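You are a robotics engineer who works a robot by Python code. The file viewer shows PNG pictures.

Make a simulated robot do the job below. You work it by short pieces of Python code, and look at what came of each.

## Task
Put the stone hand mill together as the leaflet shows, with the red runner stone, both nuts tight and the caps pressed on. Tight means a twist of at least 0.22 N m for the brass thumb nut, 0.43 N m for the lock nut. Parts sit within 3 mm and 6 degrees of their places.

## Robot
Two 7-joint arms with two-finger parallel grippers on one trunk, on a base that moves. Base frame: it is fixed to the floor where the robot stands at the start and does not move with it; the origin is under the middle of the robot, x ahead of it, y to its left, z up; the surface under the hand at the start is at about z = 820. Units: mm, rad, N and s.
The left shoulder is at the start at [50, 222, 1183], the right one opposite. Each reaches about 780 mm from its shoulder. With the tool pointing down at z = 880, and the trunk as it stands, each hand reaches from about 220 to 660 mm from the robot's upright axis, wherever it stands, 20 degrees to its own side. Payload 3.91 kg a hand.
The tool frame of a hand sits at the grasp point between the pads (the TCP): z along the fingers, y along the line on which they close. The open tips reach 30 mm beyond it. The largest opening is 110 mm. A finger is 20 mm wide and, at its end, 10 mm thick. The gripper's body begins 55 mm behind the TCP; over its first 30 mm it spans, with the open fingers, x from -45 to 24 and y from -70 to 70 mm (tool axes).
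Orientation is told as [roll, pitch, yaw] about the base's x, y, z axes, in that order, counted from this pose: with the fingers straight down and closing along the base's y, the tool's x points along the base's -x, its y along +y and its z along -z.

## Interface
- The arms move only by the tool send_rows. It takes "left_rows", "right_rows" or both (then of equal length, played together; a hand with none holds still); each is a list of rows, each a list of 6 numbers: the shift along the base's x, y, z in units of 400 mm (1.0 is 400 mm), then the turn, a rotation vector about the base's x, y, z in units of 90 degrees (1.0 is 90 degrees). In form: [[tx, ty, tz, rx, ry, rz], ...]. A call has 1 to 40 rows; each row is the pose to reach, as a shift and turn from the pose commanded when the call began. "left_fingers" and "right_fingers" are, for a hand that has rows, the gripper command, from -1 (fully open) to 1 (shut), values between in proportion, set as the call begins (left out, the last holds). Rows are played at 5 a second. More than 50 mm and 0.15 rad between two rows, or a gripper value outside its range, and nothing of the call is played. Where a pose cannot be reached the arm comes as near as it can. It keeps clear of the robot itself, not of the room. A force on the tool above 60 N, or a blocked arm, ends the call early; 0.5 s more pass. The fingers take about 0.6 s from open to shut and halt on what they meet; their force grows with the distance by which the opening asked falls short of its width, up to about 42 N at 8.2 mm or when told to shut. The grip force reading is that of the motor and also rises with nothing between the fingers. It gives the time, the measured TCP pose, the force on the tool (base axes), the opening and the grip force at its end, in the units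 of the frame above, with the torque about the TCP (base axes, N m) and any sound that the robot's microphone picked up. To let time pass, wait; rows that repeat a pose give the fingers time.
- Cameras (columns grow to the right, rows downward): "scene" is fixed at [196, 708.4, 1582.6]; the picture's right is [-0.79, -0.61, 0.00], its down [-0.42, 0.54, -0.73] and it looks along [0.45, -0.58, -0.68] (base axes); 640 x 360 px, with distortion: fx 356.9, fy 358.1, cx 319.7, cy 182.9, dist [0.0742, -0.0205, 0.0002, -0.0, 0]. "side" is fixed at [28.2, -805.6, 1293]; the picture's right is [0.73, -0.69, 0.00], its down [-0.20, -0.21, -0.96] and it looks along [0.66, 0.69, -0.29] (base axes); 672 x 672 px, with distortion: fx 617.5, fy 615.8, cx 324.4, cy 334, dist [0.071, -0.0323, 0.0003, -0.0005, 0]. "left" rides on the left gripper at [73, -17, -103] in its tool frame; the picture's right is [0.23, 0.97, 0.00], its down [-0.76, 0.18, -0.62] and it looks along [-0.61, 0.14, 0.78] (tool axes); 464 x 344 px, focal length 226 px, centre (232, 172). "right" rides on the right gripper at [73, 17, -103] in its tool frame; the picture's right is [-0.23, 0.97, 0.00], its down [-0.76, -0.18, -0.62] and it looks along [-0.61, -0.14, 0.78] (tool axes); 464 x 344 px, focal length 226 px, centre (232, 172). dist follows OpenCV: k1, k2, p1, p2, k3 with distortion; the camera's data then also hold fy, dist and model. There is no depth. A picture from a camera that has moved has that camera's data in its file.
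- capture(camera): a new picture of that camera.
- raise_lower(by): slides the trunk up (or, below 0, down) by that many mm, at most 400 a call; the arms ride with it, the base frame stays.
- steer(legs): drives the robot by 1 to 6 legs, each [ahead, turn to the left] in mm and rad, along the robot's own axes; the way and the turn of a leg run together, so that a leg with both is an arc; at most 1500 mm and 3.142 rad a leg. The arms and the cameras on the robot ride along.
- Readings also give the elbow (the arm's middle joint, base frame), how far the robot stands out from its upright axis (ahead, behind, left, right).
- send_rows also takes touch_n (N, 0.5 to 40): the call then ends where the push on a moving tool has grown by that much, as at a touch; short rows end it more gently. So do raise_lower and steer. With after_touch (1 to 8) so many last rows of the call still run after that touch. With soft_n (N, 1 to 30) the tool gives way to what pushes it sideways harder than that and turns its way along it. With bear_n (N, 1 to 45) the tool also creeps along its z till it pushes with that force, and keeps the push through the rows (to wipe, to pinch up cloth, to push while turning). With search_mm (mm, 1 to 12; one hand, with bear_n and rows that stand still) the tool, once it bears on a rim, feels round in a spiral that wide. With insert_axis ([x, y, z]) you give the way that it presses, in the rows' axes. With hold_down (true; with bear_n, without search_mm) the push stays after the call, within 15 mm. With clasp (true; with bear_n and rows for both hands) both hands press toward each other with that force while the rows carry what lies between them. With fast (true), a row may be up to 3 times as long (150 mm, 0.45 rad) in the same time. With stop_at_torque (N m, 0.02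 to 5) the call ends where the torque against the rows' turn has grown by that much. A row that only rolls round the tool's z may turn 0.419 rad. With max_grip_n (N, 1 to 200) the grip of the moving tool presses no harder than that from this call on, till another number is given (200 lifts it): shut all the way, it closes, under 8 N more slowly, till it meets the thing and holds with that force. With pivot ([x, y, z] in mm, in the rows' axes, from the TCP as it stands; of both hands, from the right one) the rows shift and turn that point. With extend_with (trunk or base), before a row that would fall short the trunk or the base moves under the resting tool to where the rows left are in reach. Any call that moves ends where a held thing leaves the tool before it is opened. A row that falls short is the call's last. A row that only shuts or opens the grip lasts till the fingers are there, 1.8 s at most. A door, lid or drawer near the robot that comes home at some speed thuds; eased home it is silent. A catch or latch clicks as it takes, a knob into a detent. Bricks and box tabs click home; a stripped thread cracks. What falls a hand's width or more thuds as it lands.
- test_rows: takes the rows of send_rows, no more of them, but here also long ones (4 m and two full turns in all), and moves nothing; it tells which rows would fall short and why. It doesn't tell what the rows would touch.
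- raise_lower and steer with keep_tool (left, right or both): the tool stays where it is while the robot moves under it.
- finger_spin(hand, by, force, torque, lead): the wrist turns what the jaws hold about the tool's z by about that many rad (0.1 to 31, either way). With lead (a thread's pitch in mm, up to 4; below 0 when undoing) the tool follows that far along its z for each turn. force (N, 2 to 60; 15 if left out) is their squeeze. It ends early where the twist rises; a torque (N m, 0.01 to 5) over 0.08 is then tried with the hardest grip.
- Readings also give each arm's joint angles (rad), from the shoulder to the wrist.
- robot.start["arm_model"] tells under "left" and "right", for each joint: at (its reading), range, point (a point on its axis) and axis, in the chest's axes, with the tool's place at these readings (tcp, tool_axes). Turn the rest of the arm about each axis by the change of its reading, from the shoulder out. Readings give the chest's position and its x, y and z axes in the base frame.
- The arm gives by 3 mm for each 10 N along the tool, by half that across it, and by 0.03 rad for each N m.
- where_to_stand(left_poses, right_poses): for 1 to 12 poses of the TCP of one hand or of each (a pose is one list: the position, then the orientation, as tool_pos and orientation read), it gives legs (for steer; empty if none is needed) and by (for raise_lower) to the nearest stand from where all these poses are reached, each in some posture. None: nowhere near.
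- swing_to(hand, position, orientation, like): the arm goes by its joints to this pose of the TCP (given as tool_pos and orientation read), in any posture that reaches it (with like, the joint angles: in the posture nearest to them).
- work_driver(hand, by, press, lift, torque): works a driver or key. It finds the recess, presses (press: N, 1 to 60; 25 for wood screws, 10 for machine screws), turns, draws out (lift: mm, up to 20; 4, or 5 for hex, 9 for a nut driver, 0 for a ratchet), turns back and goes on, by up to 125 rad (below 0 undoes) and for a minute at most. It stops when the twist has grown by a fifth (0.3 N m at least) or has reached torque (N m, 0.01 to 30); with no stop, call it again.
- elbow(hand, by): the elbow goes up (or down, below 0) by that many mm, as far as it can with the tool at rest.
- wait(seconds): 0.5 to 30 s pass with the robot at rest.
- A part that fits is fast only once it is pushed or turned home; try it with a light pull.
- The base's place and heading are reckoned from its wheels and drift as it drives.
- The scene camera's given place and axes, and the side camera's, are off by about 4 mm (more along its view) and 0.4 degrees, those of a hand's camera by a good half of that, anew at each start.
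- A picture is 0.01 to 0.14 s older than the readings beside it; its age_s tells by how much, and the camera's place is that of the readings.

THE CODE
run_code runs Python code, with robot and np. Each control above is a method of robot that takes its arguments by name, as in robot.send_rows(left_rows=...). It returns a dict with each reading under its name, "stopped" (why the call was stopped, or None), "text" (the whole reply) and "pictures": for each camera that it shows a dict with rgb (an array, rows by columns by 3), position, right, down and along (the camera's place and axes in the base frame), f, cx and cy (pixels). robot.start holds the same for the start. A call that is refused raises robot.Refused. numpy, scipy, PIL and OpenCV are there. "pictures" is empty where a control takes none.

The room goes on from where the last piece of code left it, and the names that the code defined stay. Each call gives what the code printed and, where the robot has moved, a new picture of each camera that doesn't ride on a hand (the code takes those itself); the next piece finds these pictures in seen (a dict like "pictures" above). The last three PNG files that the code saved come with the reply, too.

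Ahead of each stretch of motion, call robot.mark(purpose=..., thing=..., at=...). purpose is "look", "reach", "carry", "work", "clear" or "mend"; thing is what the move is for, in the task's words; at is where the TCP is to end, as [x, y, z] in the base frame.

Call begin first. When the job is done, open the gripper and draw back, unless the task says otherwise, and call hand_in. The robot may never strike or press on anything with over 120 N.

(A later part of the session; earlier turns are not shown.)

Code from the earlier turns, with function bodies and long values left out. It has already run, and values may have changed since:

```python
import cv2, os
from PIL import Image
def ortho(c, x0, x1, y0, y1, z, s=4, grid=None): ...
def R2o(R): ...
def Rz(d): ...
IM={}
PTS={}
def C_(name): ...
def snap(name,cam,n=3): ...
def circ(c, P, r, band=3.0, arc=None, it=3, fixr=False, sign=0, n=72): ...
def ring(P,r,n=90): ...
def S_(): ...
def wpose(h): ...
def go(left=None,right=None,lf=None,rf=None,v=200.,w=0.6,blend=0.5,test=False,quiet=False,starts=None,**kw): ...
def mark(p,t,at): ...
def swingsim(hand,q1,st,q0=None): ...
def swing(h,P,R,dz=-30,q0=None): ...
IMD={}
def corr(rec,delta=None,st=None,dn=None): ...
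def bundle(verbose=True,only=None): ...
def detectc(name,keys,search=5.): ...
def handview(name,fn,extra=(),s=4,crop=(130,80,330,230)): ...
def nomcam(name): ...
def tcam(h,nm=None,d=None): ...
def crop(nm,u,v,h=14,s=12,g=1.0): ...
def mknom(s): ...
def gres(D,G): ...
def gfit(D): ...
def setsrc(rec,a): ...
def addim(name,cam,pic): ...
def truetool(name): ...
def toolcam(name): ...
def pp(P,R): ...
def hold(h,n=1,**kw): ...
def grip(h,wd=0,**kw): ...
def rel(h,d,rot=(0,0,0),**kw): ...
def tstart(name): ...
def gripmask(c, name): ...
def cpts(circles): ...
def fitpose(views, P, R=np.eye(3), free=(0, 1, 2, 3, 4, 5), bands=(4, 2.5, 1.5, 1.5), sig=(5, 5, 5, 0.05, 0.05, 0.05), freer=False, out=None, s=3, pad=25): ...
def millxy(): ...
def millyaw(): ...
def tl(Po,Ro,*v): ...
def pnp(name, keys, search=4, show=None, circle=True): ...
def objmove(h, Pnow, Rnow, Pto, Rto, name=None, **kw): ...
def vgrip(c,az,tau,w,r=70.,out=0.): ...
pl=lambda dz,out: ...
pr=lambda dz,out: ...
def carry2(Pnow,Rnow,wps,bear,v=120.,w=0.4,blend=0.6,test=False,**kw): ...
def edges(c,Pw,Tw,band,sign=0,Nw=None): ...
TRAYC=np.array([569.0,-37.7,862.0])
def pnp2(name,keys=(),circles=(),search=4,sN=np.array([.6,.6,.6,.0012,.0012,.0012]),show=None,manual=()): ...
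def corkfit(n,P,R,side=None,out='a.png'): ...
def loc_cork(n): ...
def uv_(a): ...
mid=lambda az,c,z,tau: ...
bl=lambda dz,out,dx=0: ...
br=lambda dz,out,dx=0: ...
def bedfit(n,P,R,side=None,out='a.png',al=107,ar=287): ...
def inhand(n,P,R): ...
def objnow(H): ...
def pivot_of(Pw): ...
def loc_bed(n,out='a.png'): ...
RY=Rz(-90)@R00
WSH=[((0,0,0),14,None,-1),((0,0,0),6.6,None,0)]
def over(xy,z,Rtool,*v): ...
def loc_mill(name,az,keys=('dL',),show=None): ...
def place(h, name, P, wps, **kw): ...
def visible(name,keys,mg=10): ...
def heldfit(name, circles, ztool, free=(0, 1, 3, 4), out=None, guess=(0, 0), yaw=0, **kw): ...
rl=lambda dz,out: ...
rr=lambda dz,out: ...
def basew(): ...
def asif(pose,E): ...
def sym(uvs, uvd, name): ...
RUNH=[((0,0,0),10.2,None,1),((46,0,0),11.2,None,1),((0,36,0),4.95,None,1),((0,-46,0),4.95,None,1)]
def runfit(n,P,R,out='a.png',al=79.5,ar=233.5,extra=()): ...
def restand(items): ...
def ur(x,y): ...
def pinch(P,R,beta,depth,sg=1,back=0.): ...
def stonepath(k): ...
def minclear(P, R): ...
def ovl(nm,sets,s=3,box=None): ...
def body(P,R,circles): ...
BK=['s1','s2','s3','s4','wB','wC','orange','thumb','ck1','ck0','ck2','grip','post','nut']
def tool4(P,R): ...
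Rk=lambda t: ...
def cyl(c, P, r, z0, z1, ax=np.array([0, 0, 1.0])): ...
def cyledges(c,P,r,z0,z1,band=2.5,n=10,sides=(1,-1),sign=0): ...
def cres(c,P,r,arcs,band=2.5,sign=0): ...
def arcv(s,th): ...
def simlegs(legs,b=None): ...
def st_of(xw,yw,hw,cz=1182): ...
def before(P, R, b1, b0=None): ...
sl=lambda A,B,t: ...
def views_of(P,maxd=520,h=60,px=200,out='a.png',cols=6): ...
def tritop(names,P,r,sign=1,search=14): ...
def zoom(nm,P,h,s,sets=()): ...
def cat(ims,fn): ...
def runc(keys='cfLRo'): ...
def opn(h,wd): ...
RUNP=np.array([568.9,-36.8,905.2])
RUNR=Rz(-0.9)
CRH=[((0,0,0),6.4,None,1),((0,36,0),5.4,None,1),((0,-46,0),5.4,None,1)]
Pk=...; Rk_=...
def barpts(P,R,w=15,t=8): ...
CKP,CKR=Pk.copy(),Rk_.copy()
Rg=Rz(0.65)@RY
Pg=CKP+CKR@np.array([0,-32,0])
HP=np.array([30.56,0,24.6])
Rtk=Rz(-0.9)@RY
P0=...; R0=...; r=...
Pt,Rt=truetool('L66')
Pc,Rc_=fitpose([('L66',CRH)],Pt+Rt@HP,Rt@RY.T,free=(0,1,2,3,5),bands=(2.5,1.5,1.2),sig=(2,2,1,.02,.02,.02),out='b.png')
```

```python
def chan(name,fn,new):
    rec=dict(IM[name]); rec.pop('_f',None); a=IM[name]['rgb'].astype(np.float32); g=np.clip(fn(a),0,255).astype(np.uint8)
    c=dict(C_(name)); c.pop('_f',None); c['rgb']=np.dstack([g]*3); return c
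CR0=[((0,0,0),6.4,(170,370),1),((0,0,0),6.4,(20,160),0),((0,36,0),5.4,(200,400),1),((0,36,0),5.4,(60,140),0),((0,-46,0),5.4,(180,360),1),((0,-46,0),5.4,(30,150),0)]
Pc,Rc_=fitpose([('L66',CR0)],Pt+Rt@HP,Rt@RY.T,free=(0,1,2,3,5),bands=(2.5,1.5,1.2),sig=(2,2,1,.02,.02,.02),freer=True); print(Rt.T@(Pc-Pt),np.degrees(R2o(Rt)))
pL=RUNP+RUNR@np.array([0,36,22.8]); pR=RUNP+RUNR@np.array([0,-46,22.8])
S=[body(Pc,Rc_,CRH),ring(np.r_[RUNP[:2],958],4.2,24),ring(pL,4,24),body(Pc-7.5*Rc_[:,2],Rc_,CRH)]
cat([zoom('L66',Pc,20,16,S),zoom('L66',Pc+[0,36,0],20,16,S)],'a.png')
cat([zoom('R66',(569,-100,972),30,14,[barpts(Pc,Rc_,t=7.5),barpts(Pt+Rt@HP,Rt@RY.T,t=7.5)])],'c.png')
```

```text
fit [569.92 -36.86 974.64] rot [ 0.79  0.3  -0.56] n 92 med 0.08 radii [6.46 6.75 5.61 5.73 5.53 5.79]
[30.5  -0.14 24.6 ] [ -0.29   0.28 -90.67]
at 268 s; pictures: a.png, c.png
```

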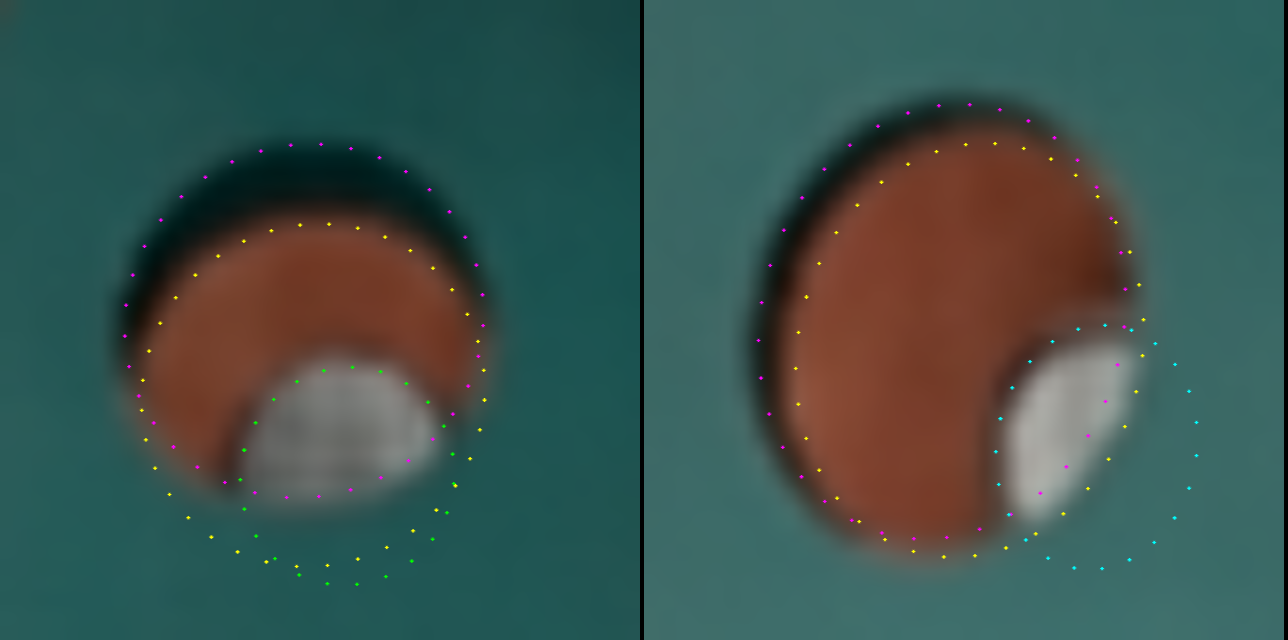

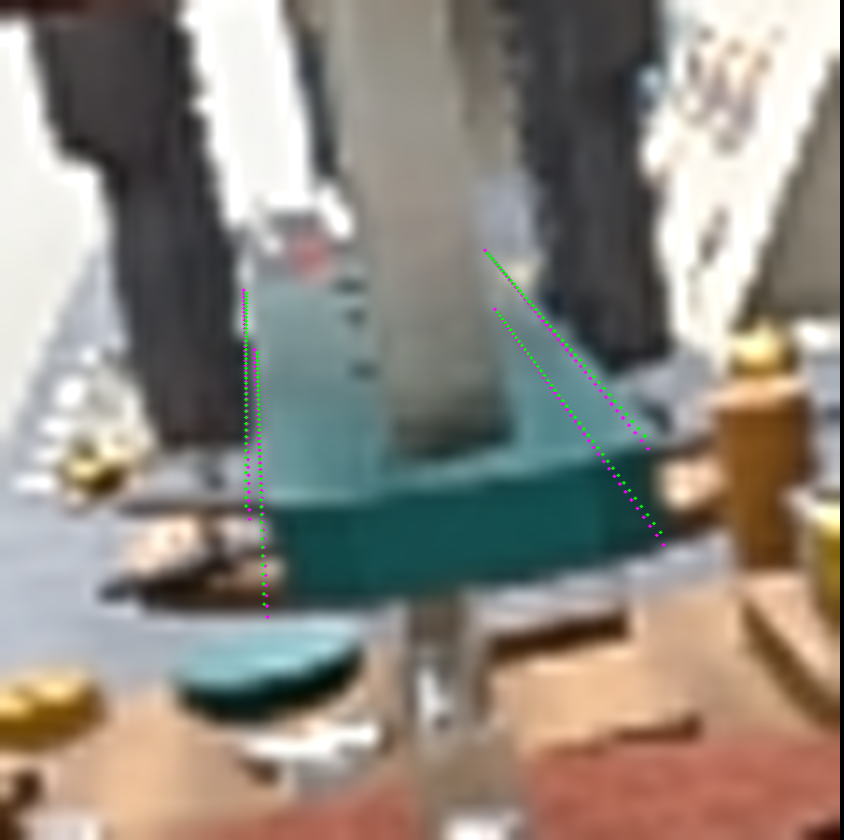

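```python
Pc=Pt+Rt@np.array([30.5,-0.14,24.6]); xy=np.array([568.95,-37.2])
mark('carry','teal crank bar',np.r_[xy+[0,-30],965])
Rn=Rz(-0.55)@RY; HP=np.array([30.5,-0.14,24.6])
r=go(left=[over(xy,969,Rn,15),over(xy,940,Rn,25)],starts=tstart('L66'),touch_n=8,blend=0.2)
snap('L67','left'); snap('R67','right'); IMD['R67']=IMD['R57'].copy()
pnp2('L67',['sp'],[(RUNP,70,[(-60,55),(125,240)],0),(TRAYC,100.2,[(-50,60),(120,230)],-1),runc('f')[0]],sN=np.array([1,1,1,.002,.002,.002]),search=3)
Pq,Rq=fitpose([('L67',[RUNH[1],((0,0,0),70,[(-60,55),(125,240)],0)])],RUNP,RUNR,free=(0,1,2,5),bands=(2,1.5,1.2),freer=True)
Pt,Rt=truetool('L67'); Pc=Pt+Rt@HP; Rc_=Rt@RY.T@Rz(0.11); print(Pc,np.degrees(R2o(Rt)))
S=[body(Pc,Rc_,CRH),ring(np.r_[RUNP[:2],958],4.2,24),np.vstack([ring(pL,4,24),ring(pR,4,24)]),body(Pc-7.5*Rc_[:,2],Rc_,CRH)]
cat([zoom('L67',Pc+[0,-46,0],16,13,S),zoom('L67',Pc+[0,0,8],22,10,S),zoom('L67',Pc+[0,36,0],18,12,S)],'a.png')
```

```text
left: W[567.57 -68.92 963.4 ] rpy[  0.29  -0.23 -90.77] F[0.6, -0.5, -3.1] T[0.03, 0.0, -0.02] open 29.4 gf 29.1 q[ 1.4   0.3  -1.5   1.96  1.42 -1.65  0.06] el[ 566.  230. 1134.]
  | left joints allow a turn about the tool's z of: [2.967, -2.967]
  | stops so far: 1
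t 270.2 base [239.4, -69.9, 0.023] chest [237.6, -69.7, 1183.0]
pnp L67 [ 0.92  1.02 -0.31] [-0.6   0.19  0.28] res [7.35] edge med 0.25 n 138
fit [569.34 -38.   904.29] rot [0.   0.   0.15] n 92 med 0.10 radii [11.47 70.65]
[568.88 -37.31 939.19] [ -0.23   0.29 -90.58]
at 270 s; pictures: scene, side, a.png
```

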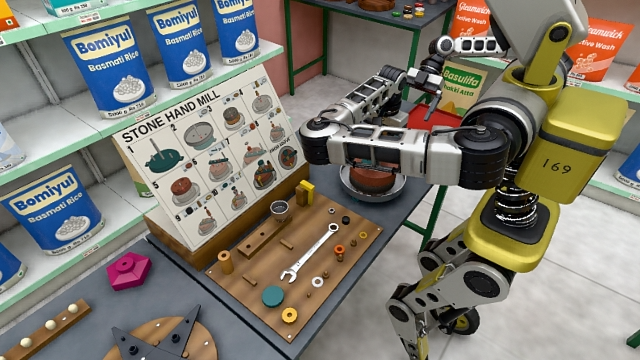

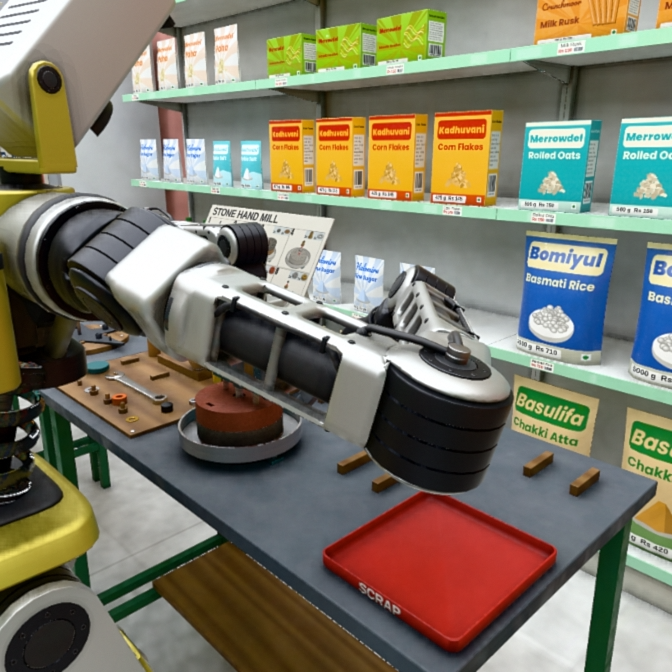

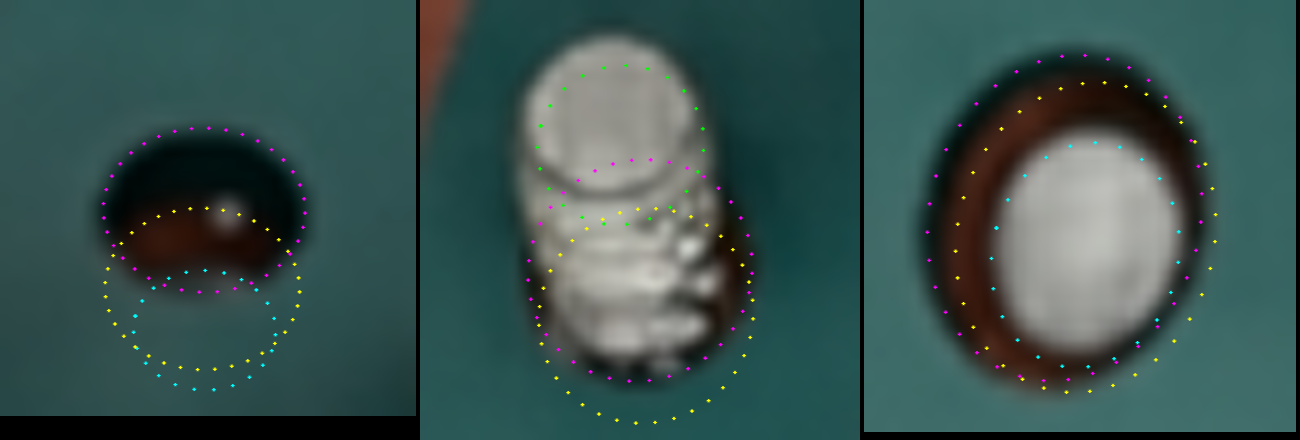

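```python
xy=Pc[:2]+[0.4,-0.45]; Rn=Rz(0.3)@Rt
Rn=Rz(-0.3)@RY
mark('carry','teal crank bar',over(xy,913,Rn)[0])
r=go(left=[over(xy,936.5,Rn,8),over(xy,930,Rn,8),over(xy,917,Rn,18),over(xy,908,Rn,8)],starts=tstart('L67'),touch_n=11,blend=0.2)
snap('L68','left'); snap('R68','right'); IMD['R68']=IMD['R57'].copy(); IMD['L68']=IMD['L67'].copy()
Pt2,Rt2=truetool('L68'); print('bar top',Pt2+Rt2@HP)
cat([zoom('L68',(569,-37,913),80,4),zoom('R68',(569,-80,920),40,8)],'c.png')
```

```text
STOPPED: stopped in row 16 (left hand): the force on the tool changed by as much as was asked; the commanded pose now lies on the row's line, as far along as the tool got
left: W[569.18 -68.35 938.8 ] rpy[  0.34  -0.34 -90.77] F[0.0, 0.9, -2.0] T[-0.03, -0.01, 0.0] open 29.4 gf 28.6 q[ 1.35  0.3  -1.54  1.95  1.35 -1.61  0.05] el[ 561.  231. 1120.]
  | left joints allow a turn about the tool's z of: [2.967, -2.967]
  | stops so far: 1
  | stopped in row 16 (left hand): the force on the tool changed by as much as was asked; the commanded pose now lies on the row's line, as far along as the tool got
t 274.2 base [239.4, -69.9, 0.023] chest [237.5, -69.7, 1182.9]
bar top [569.65 -36.99 913.27]
at 274 s; pictures: scene, side, c.png
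```

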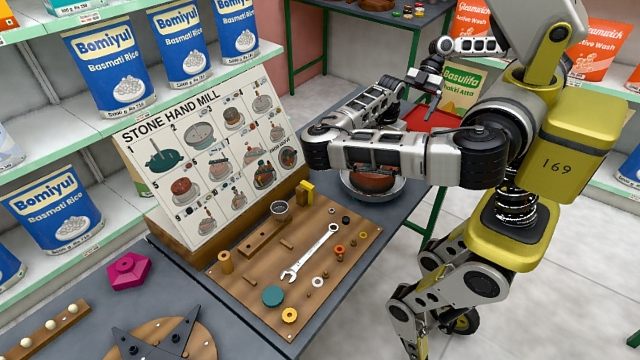

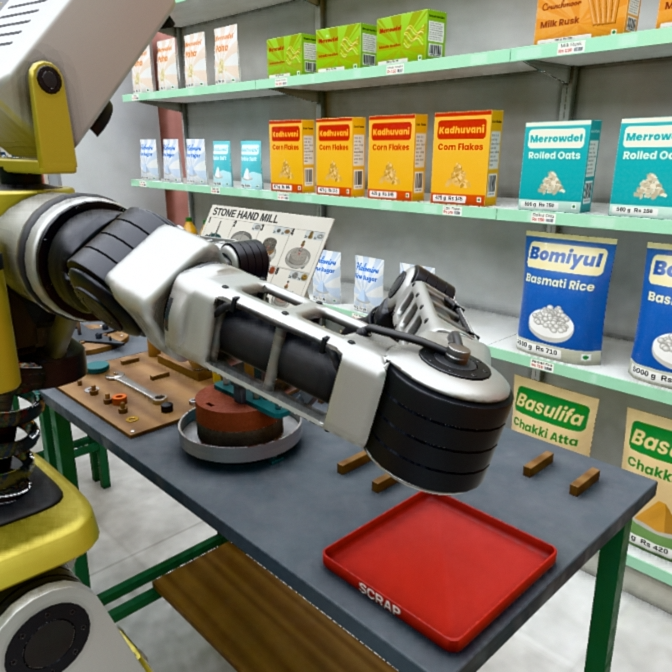

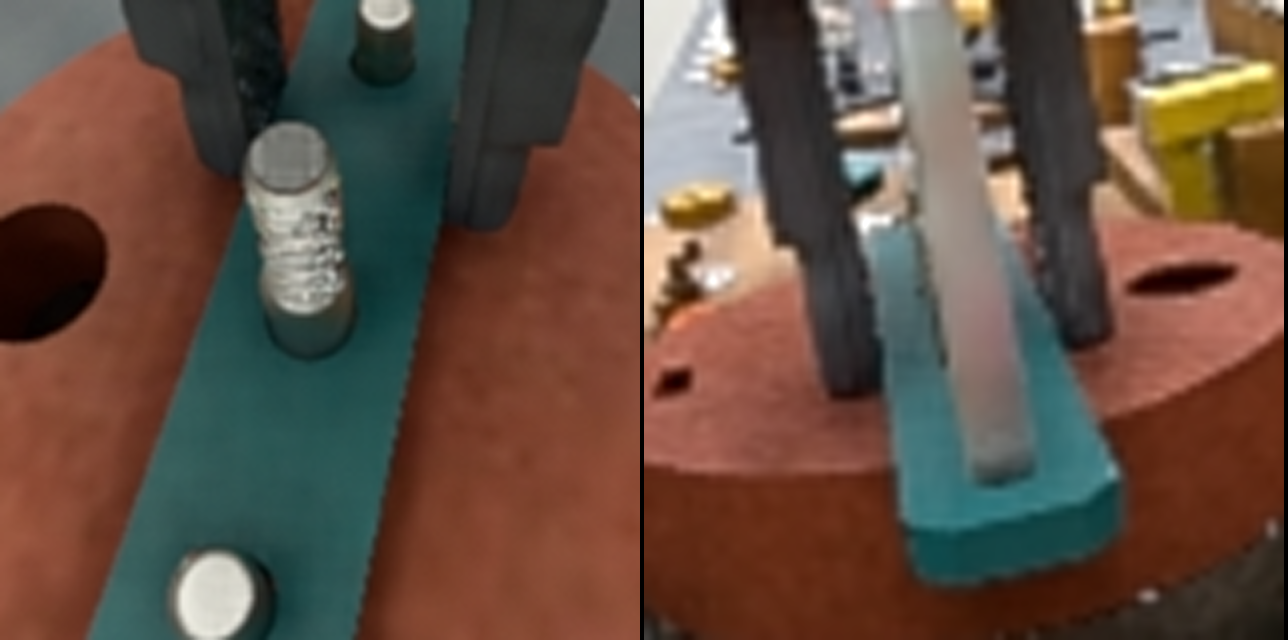

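```python
ims=[]
for nm in('L57','L65','l8'):
    im=ortho(C_(nm),450,560,130,480,828,3.6,grid=None); ims.append(im)
print(ims[0].shape)
out=np.vstack(ims)
for k in range(3):
    for y in range(140,480,20): cv2.putText(out,str(y),(int((480-y)*3.6)-12,k*ims[0].shape[0]+12),0,0.4,(0,255,0),1)
    for x in range(460,560,20): cv2.putText(out,str(x),(2,k*ims[0].shape[0]+int((560-x)*3.6)+4),0,0.4,(0,255,0),1)
Image.fromarray(out).save('a.png')
print(circ(C_('L57'),PTS['orange'],13,2.5,sign=0),circ(C_('L57'),PTS['orange'],6.3,1.5,sign=1))
```

```text
(396, 1260, 3)
(array([494.38, 241.14, 841.76]), np.float64(13.128806745286493), 0.1268030944694427) (array([494.38, 241.05, 841.76]), np.float64(6.255569313996868), 0.1057402185347125)
at 274 s; pictures: a.png
```

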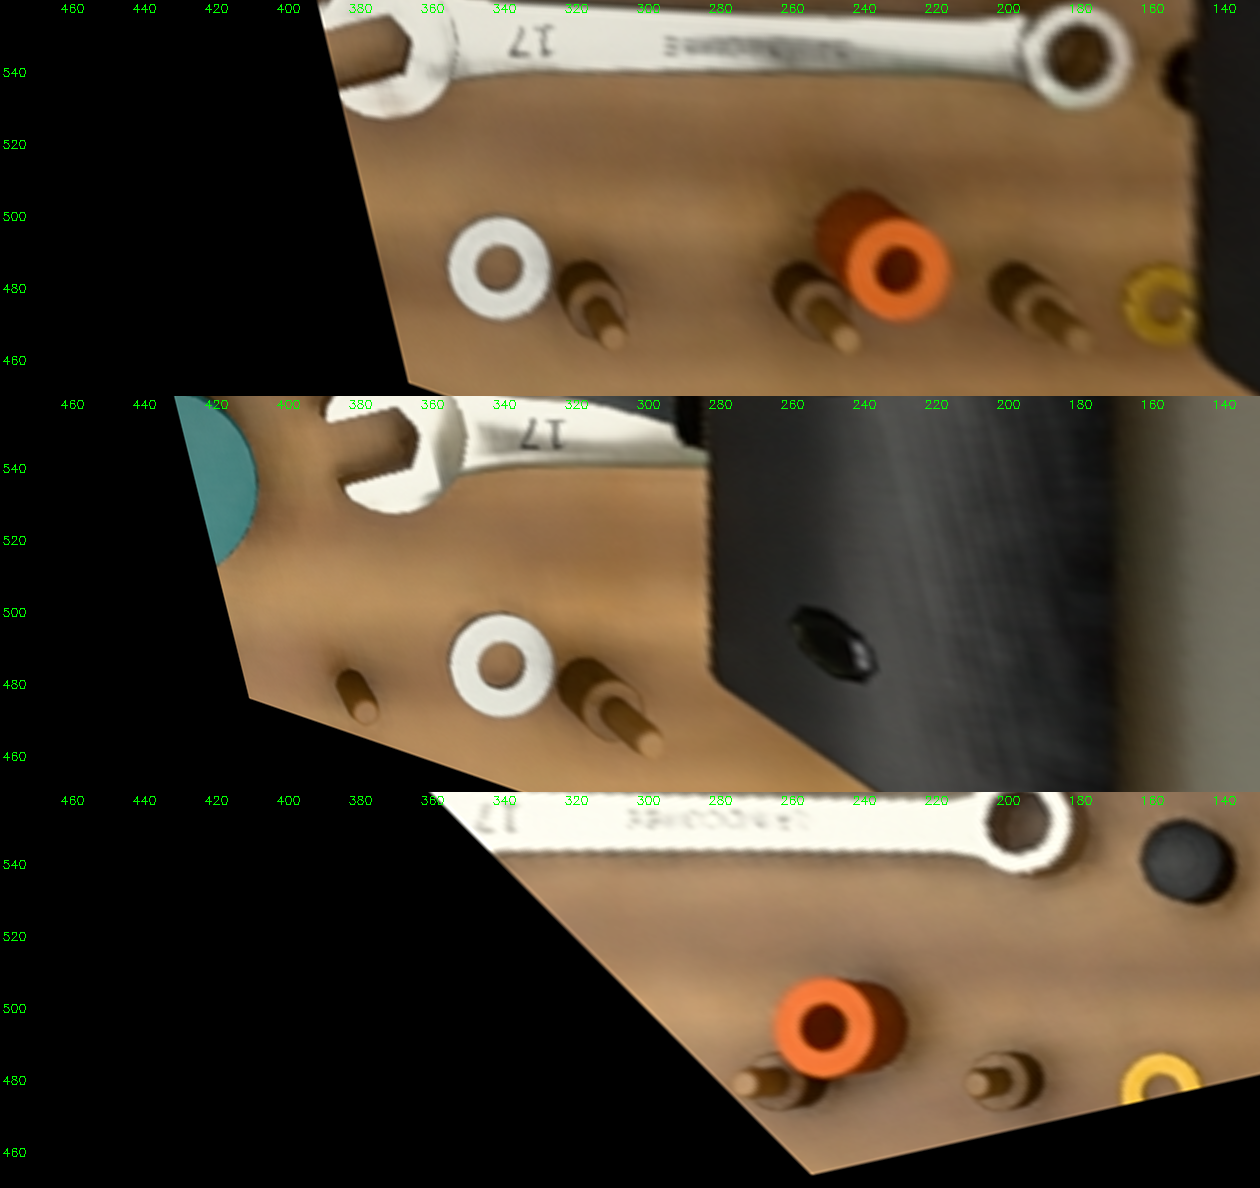

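```python
P0,R0=wpose('left'); mark('clear','teal crank bar',P0+[0,0,55]); opn('left',41)
PTS['orange']=np.array([494.4,241.0,841.8])
Rg=Rz(22)@RY; Pg=np.r_[PTS['orange'][:2],862]
mark('reach','orange spacer',Pg)
wl=[(P0+[0,0,30],R0,110),(P0+[0,6,62],RY,150),((545,40,1000),Rz(8)@RY,230),(Pg+[4,-25,75],Rg,230),(Pg+[0,0,36],Rg,170),(Pg+[0,0,26],Rg,90)]
r=go(left=wl,blend=0.4)
snap('L69','left'); snap('R69','right'); IMD['R69']=IMD['R57'].copy(); print(visible('L69',['s1','s3','wB','wC','orange','nut']))
ORC=[((0,0,0),13.1,None,0),((0,0,0),6.25,None,1)]
pnp2('L69',[],[(PTS['orange'],13.1,None,0),(PTS['orange'],6.25,None,1),(PTS['wC'],10.7,None,0)],sN=np.array([1,1,1,.002,.002,.002]))
Pt,Rt=truetool('L69'); print(Pt,'in tool',Rt.T@(PTS['orange']-Pt),np.degrees(R2o(Rt)))
_=handview('L69','a.png',[(body(PTS['orange'],np.eye(3),ORC),(0,255,0)),(ring(PTS['wC'],10.7,20),(0,255,255))],crop=(110,0,350,230))
cat([zoom('R69',(569,-60,930),60,7)],'c.png')
```

```text
open 40.7 [-0.8, 1.2, -0.9] None
left: W[493.26 240.49 887.6 ] rpy[  0.06   0.06 -67.85] F[0.9, 0.0, -0.3] T[-0.01, -0.01, 0.03] open 40.7 gf 0.1 q[ 1.05  1.52 -1.51  2.39  1.21 -1.28 -0.27] el[ 305.  450. 1166.]
  | left joints allow a turn about the tool's z of: [2.618, -3.142]
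  | stops so far: 1
t 277.8 base [239.4, -69.9, 0.023] chest [237.5, -69.7, 1183.0]
['orange']
pnp L69 [ 0.39 -0.32 -0.48] [-0.01 -0.02 -0.  ] res [] edge med 0.20 n 72
[493.89 241.67 887.55] in tool [-0.85  0.2  45.75] [  0.02   0.05 -67.77]
at 278 s; pictures: scene, side, a.png, c.png
```

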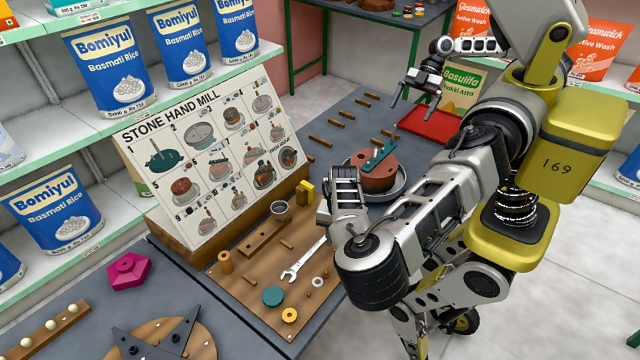

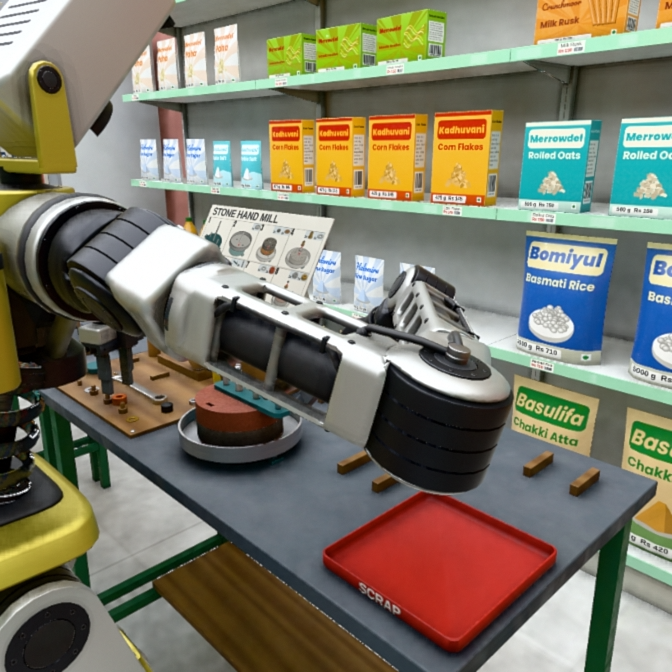

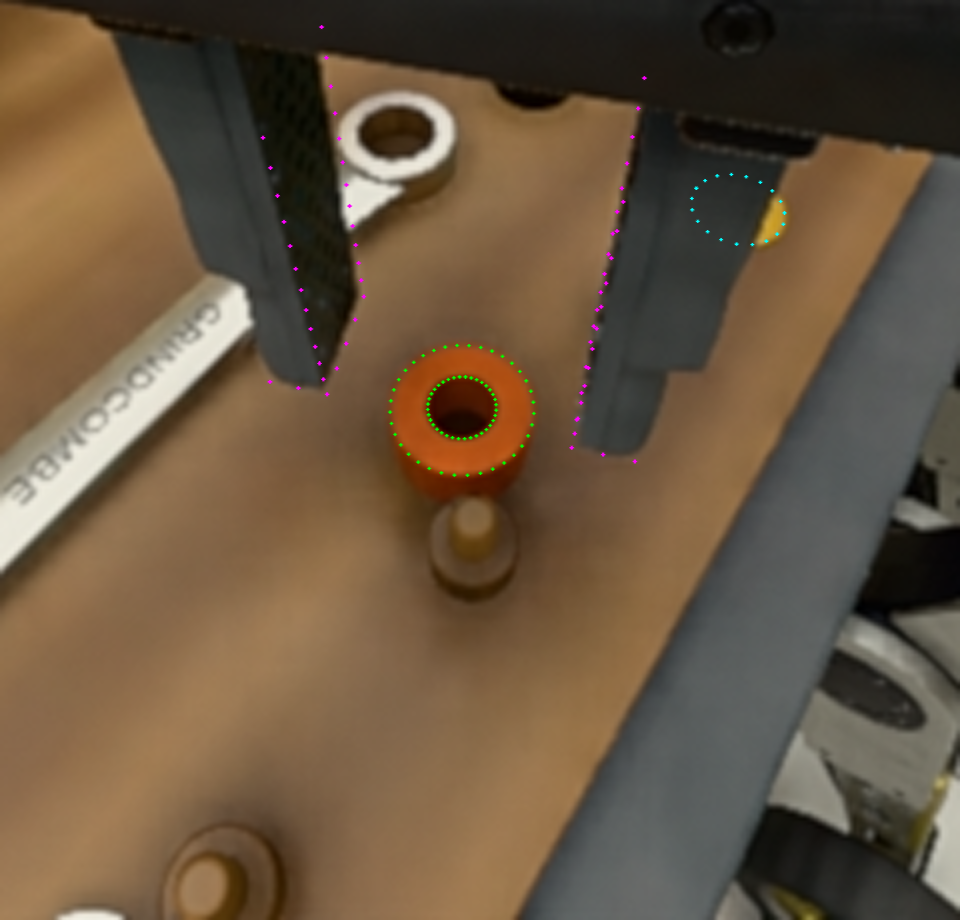

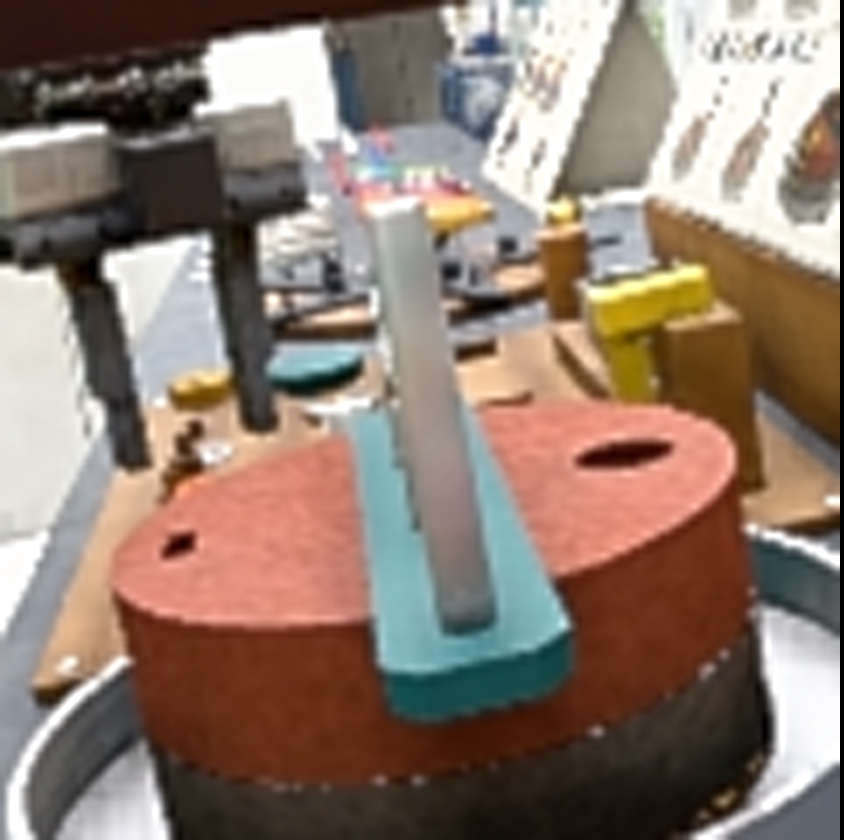

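```python
r=go(left=[(Pg,Rg,60)],starts=tstart('L69'),blend=0.3)
r=grip('left',0,max_grip_n=16)
SPX=np.array([569.0,-37.15])
if 22<r['left_opening']<28:
    P0,R0=wpose('left'); HP=np.array([0,0,P0[2]-841.8]); Rn=Rz(10)@RY; tgt=over(SPX,977,Rn,70)
    mark('carry','orange spacer',tgt[0])
    r=go(left=[(P0+[0,0,28],R0,70),(P0+[3,-12,75],R0,180),((550,40,1003),Rn,230),(tgt[0]+[-1,8,8],Rn,200),tgt],blend=0.4)
snap('L70','left')
def runc(keys='fo'):
    d={'f':(RUNP+RUNR@np.array([46,0,0]),11.35,None,1),'o':(RUNP,70.15,[(-65,65),(115,245)],0),'t':(TRAYC,100.2,[(-60,240)],-1),'p':(RUNP+RUNR@np.array([0,36,22.8]),4.1,None,-1)}
    return [d[k] for k in keys]
RUNR=Rz(-0.5); RUNP=np.array([568.9,-37.0,905.0])
pnp2('L70',[],runc('fotp'),sN=np.array([1,1,1,.002,.002,.002]))
Pp,Rp,HP,HR=heldfit('L70',[((0,0,0),13.1,None,0),((0,0,0),6.25,(90,270),1)],HP[2],free=(0,1),freer=True); print(HP); Pt,Rt=truetool('L70'); print(Pt,np.degrees(R2o(Rt)))
S=[body(Pp,Rp,ORC),body(np.zeros(3),np.eye(3),runc('fotp')),ring(np.r_[SPX,958],4.2,16)]
cat([zoom('L70',Pp,110,3,S),zoom('L70',Pp,30,11,S)],'a.png')
```

```text
left: W[492.95 239.6  861.8 ] rpy[  0.06   0.06 -67.85] F[-0.2, -0.3, 0.3] T[0.02, 0.0, 0.01] open 40.7 gf 0.0 q[ 0.99  1.48 -1.55  2.34  1.13 -1.22 -0.25] el[ 312.  449. 1158.]
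  | left joints allow a turn about the tool's z of: [2.618, -3.142]
  | stops so far: 1
t 279.1 base [239.4, -69.9, 0.023] chest [237.4, -69.7, 1183.0]
left: W[492.95 239.7  861.7 ] rpy[  0.06   0.06 -67.85] F[0.1, -0.6, -0.2] T[-0.04, 0.03, 0.02] open 24.7 gf 14.9 q[ 0.99  1.48 -1.55  2.34  1.13 -1.22 -0.25] el[ 312.  449. 1158.]
  | left_mean force: [0.0, 0.09, -0.02]
  | right_mean force: [-0.04, -0.27, -0.04]
  | left joints allow a turn about the tool's z of: [2.618, -3.142]
  | stops so far: 1
t 280.2 base [239.4, -69.9, 0.023] chest [237.4, -69.7, 1183.0]
left: W[570.04 -35.56 996.2 ] rpy[  0.23  -0.34 -80.05] F[-0.7, -0.8, -0.3] T[0.0, 0.0, -0.01] open 24.6 gf 14.3 q[ 1.44  0.41 -1.42  2.04  1.51 -1.7   0.22] el[ 561.  262. 1147.]
  | left joints allow a turn about the tool's z of: [3.142, -2.793]
  | stops so far: 1
t 283.3 base [239.4, -69.9, 0.023] chest [236.7, -68.8, 1180.1]
pnp L70 [-0.25 -0.18 -0.46] [-0.23  0.09  0.06] res [] edge med 0.18 n 197
fit [570.11 -35.61 976.25] rot [-0.07  0.12 99.94] n 38 med 0.10 radii [13.27  6.65]
[-0.53  0.07 19.9 ]
[569.92 -35.06 996.15] [  0.07  -0.12 -80.06]
at 283 s; pictures: scene, side, a.png
```

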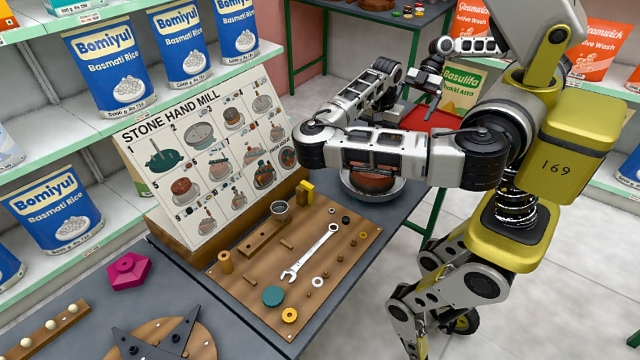

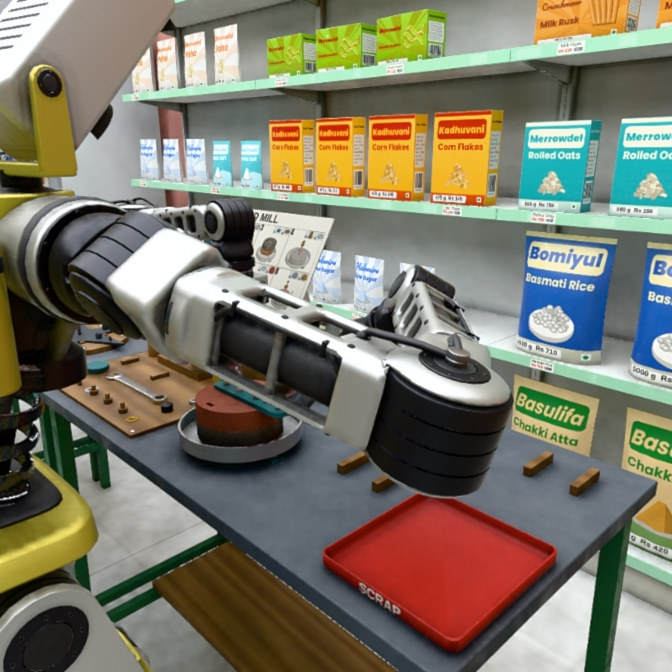

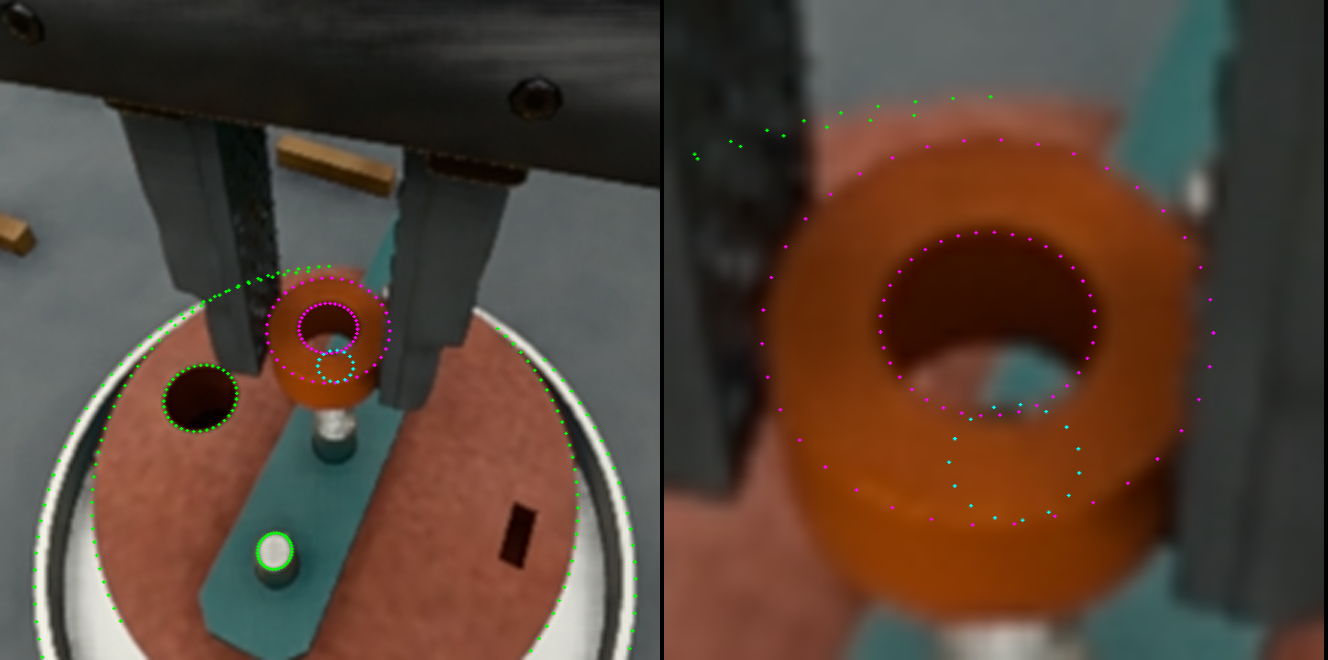

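```python
xy=SPX+[0,-0.2]
mark('carry','orange spacer',np.r_[xy,947])
r=place('left','L70',Pp,[(np.r_[xy,974.5],8),(np.r_[xy,968],14),(np.r_[xy,942],25),(np.r_[xy,935],12),(np.r_[xy,923],10)],touch_n=8,blend=0.2)
snap('L71','left'); snap('R71','right'); IMD['R71']=IMD['R57'].copy()
pnp2('L71',[],runc('fotp'),sN=np.array([1,1,1,.002,.002,.002]))
Pt2,Rt2=truetool('L71'); print('spacer top',Pt2+Rt2@HP)
cat([zoom('L71',(569,-37,930),60,5.5,[ring(np.r_[SPX,958],4.2,16)]),zoom('R71',(569,-37,930),30,11)],'c.png')
```

```text
left: W[569.31 -37.65 946.7 ] rpy[  0.23  -0.34 -79.94] F[-0.2, 1.3, 8.3] T[0.06, 0.05, 0.0] open 24.6 gf 14.7 q[ 1.35  0.41 -1.5   2.02  1.38 -1.64  0.2 ] el[ 556.  259. 1120.]
  | left joints allow a turn about the tool's z of: [3.142, -2.967]
  | stops so far: 1
t 287.5 base [239.4, -69.9, 0.023] chest [236.3, -68.8, 1180.2]
pnp L71 [-0.45  0.16 -0.79] [-0.18  0.05  0.04] res [] edge med 0.20 n 179
spacer top [569.22 -37.64 927.07]
at 288 s; pictures: scene, side, c.png
```

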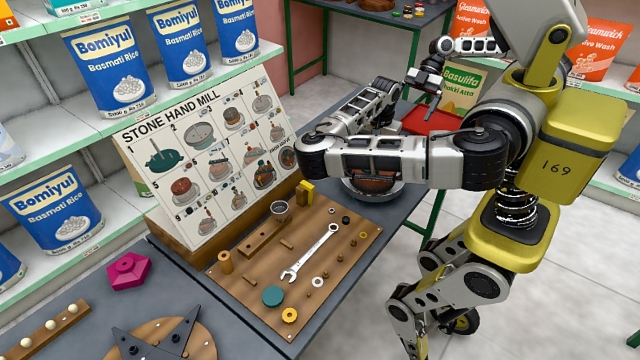

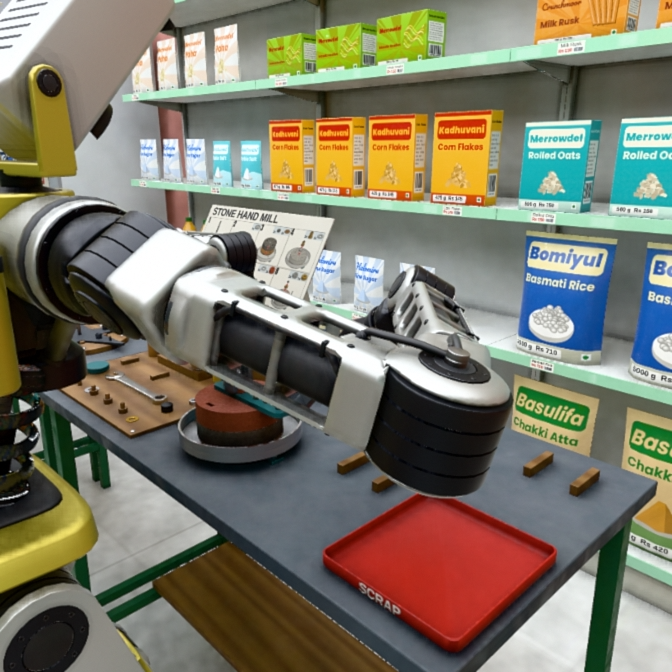

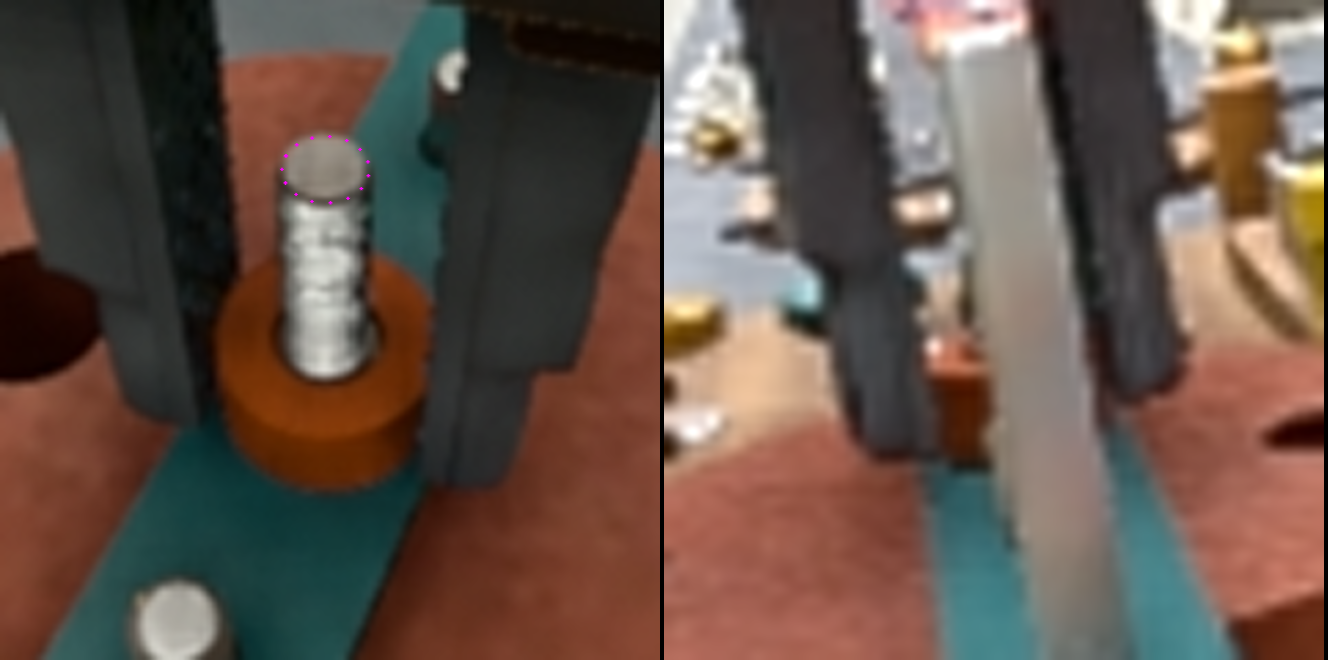

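```python
P0,R0=wpose('left'); mark('clear','orange spacer',P0+[0,0,50]); opn('left',42)
Rg=Rz(-6)@RY; Pg=np.r_[PTS['wB'][:2]+[0.6,0.3],858.3]
mark('reach','steel washer',Pg)
wl=[(P0+[0,0,25],R0,110),(P0+[0,6,54],R0,150),((548,50,1000),Rz(5)@RY,230),(Pg+[4,-25,75],Rg,230),(Pg+[0,0,40],Rg,170),(Pg+[0,0,26],Rg,90)]
r=go(left=wl,blend=0.4)
snap('L72','left')
pnp2('L72',[],[(PTS['wB'],14,None,-1),(PTS['wB'],6.6,None,1)],sN=np.array([1,1,.7,.002,.002,.002]))
Pt,Rt=truetool('L72'); print(Pt,'in tool',Rt.T@(PTS['wB']-Pt),np.degrees(R2o(Rt)))
_=handview('L72','a.png',[(body(PTS['wB'],np.eye(3),WSH),(0,255,0))],crop=(110,0,350,230))
```

```text
open 41.7 [0.5, -0.2, -0.1] None
left: W[486.4  341.63 880.7 ] rpy[ -0.11   0.06 -96.04] F[0.4, 0.4, -0.1] T[0.0, 0.04, -0.01] open 41.7 gf 0.1 q[ 1.12  1.76 -1.6   2.2   1.34 -1.14 -1.18] el[ 240.  450. 1196.]
  | left joints allow a turn about the tool's z of: [1.745, -4.189]
  | stops so far: 1
t 291.9 base [239.4, -69.9, 0.023] chest [236.7, -68.8, 1180.4]
pnp L72 [-0.77 -0.26 -0.22] [-0.01  0.03  0.  ] res [] edge med 0.10 n 72
[486.57 341.57 879.91] in tool [-0.3  -0.45 50.64] [ -0.12   0.14 -95.98]
at 292 s; pictures: scene, side, a.png
```

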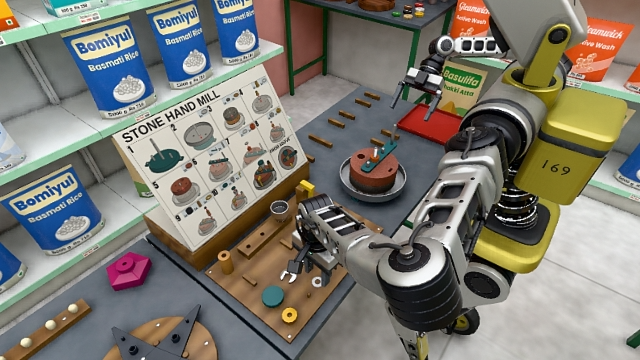

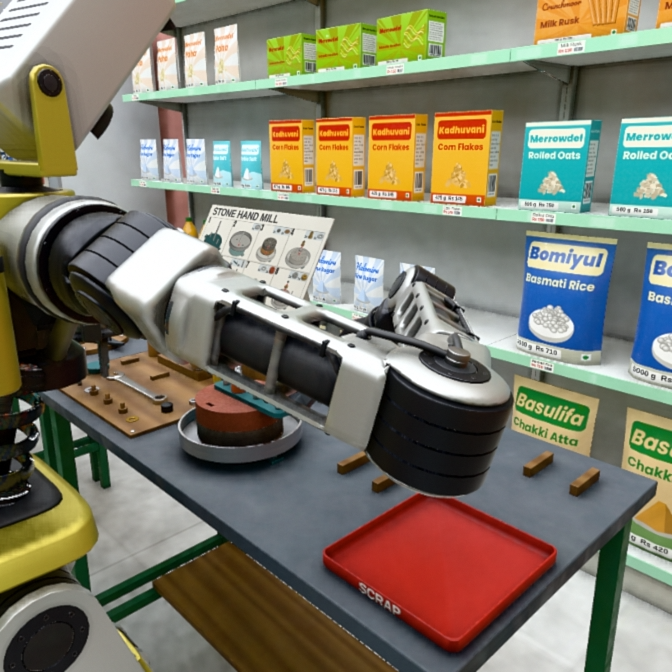

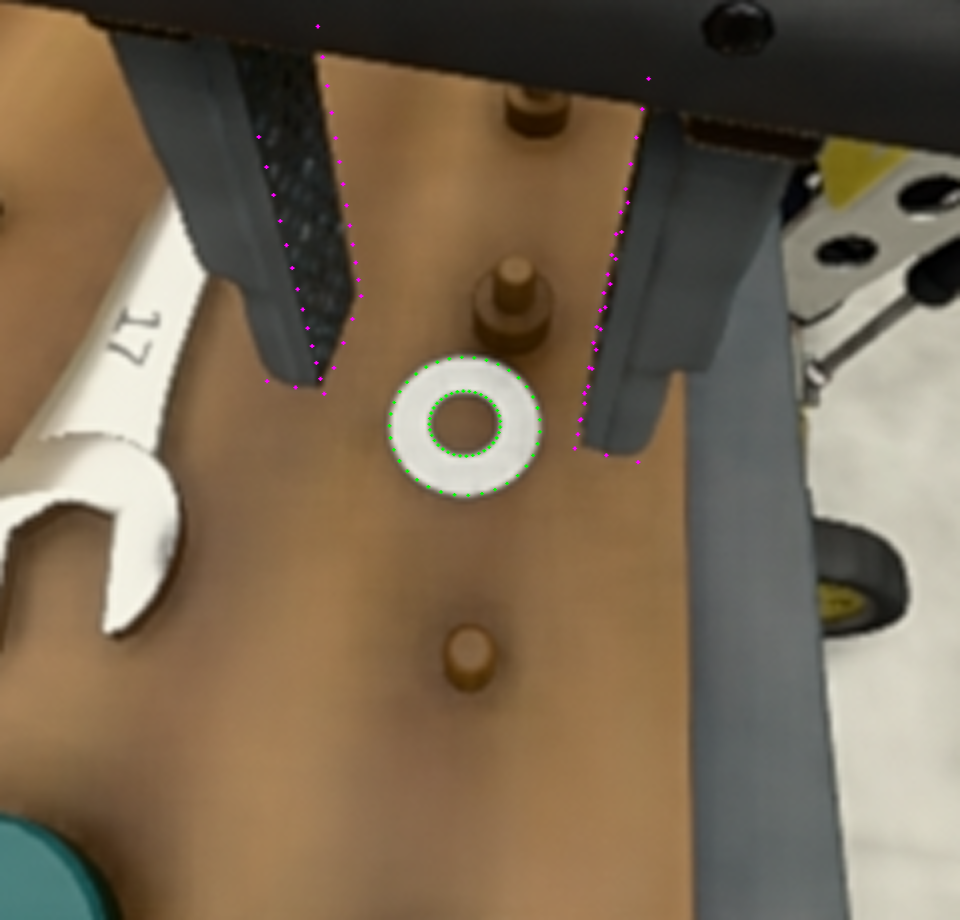

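```python
xy=PTS['wB'][:2]+[0.2,0.5]
r=go(left=[(np.r_[xy,862],Rg,25),(np.r_[xy,855],Rg,4.5)],starts=tstart('L72'),blend=0.2,touch_n=3)
r=grip('left',0,max_grip_n=15)
snap('L73','left')
Pp,Rp,HP,HR=heldfit('L73',WSH,28.3,free=(0,1),out='a.png'); print(HP)
```

```text
STOPPED: stopped in row 13 (left hand): the force on the tool changed by as much as was asked; the commanded pose now lies on the row's line, as far along as the tool got
left: W[485.9  342.04 857.5 ] rpy[ -0.06   0.06 -96.04] F[0.9, 0.3, 0.0] T[0.0, -0.01, -0.01] open 41.7 gf 0.1 q[ 1.08  1.72 -1.64  2.17  1.29 -1.08 -1.16] el[ 252.  452. 1190.]
  | left joints allow a turn about the tool's z of: [1.745, -4.189]
  | stops so far: 1
  | stopped in row 13 (left hand): the force on the tool changed by as much as was asked; the commanded pose now lies on the row's line, as far along as the tool got
t 295.0 base [239.4, -69.9, 0.023] chest [236.7, -68.8, 1180.4]
left: W[485.5  341.54 857.5 ] rpy[  0.     0.29 -96.49] F[-0.2, 0.1, -0.1] T[-0.02, -0.03, 0.0] open 27.6 gf 12.5 q[ 1.08  1.72 -1.64  2.17  1.29 -1.08 -1.17] el[ 252.  452. 1192.]
  | left_mean force: [-0.18, -0.01, -0.13]
  | right_mean force: [0.24, 0.11, -0.22]
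  | left joints allow a turn about the tool's z of: [1.745, -4.189]
  | stops so far: 1
t 296.6 base [239.4, -69.9, 0.023] chest [236.7, -68.8, 1180.4]
fit [486.03 341.52 829.34] rot [-0.02 -0.24 83.59] n 61 med 0.12 
[-0.08 -0.17 28.3 ]
at 297 s; pictures: scene, side, a.png
```

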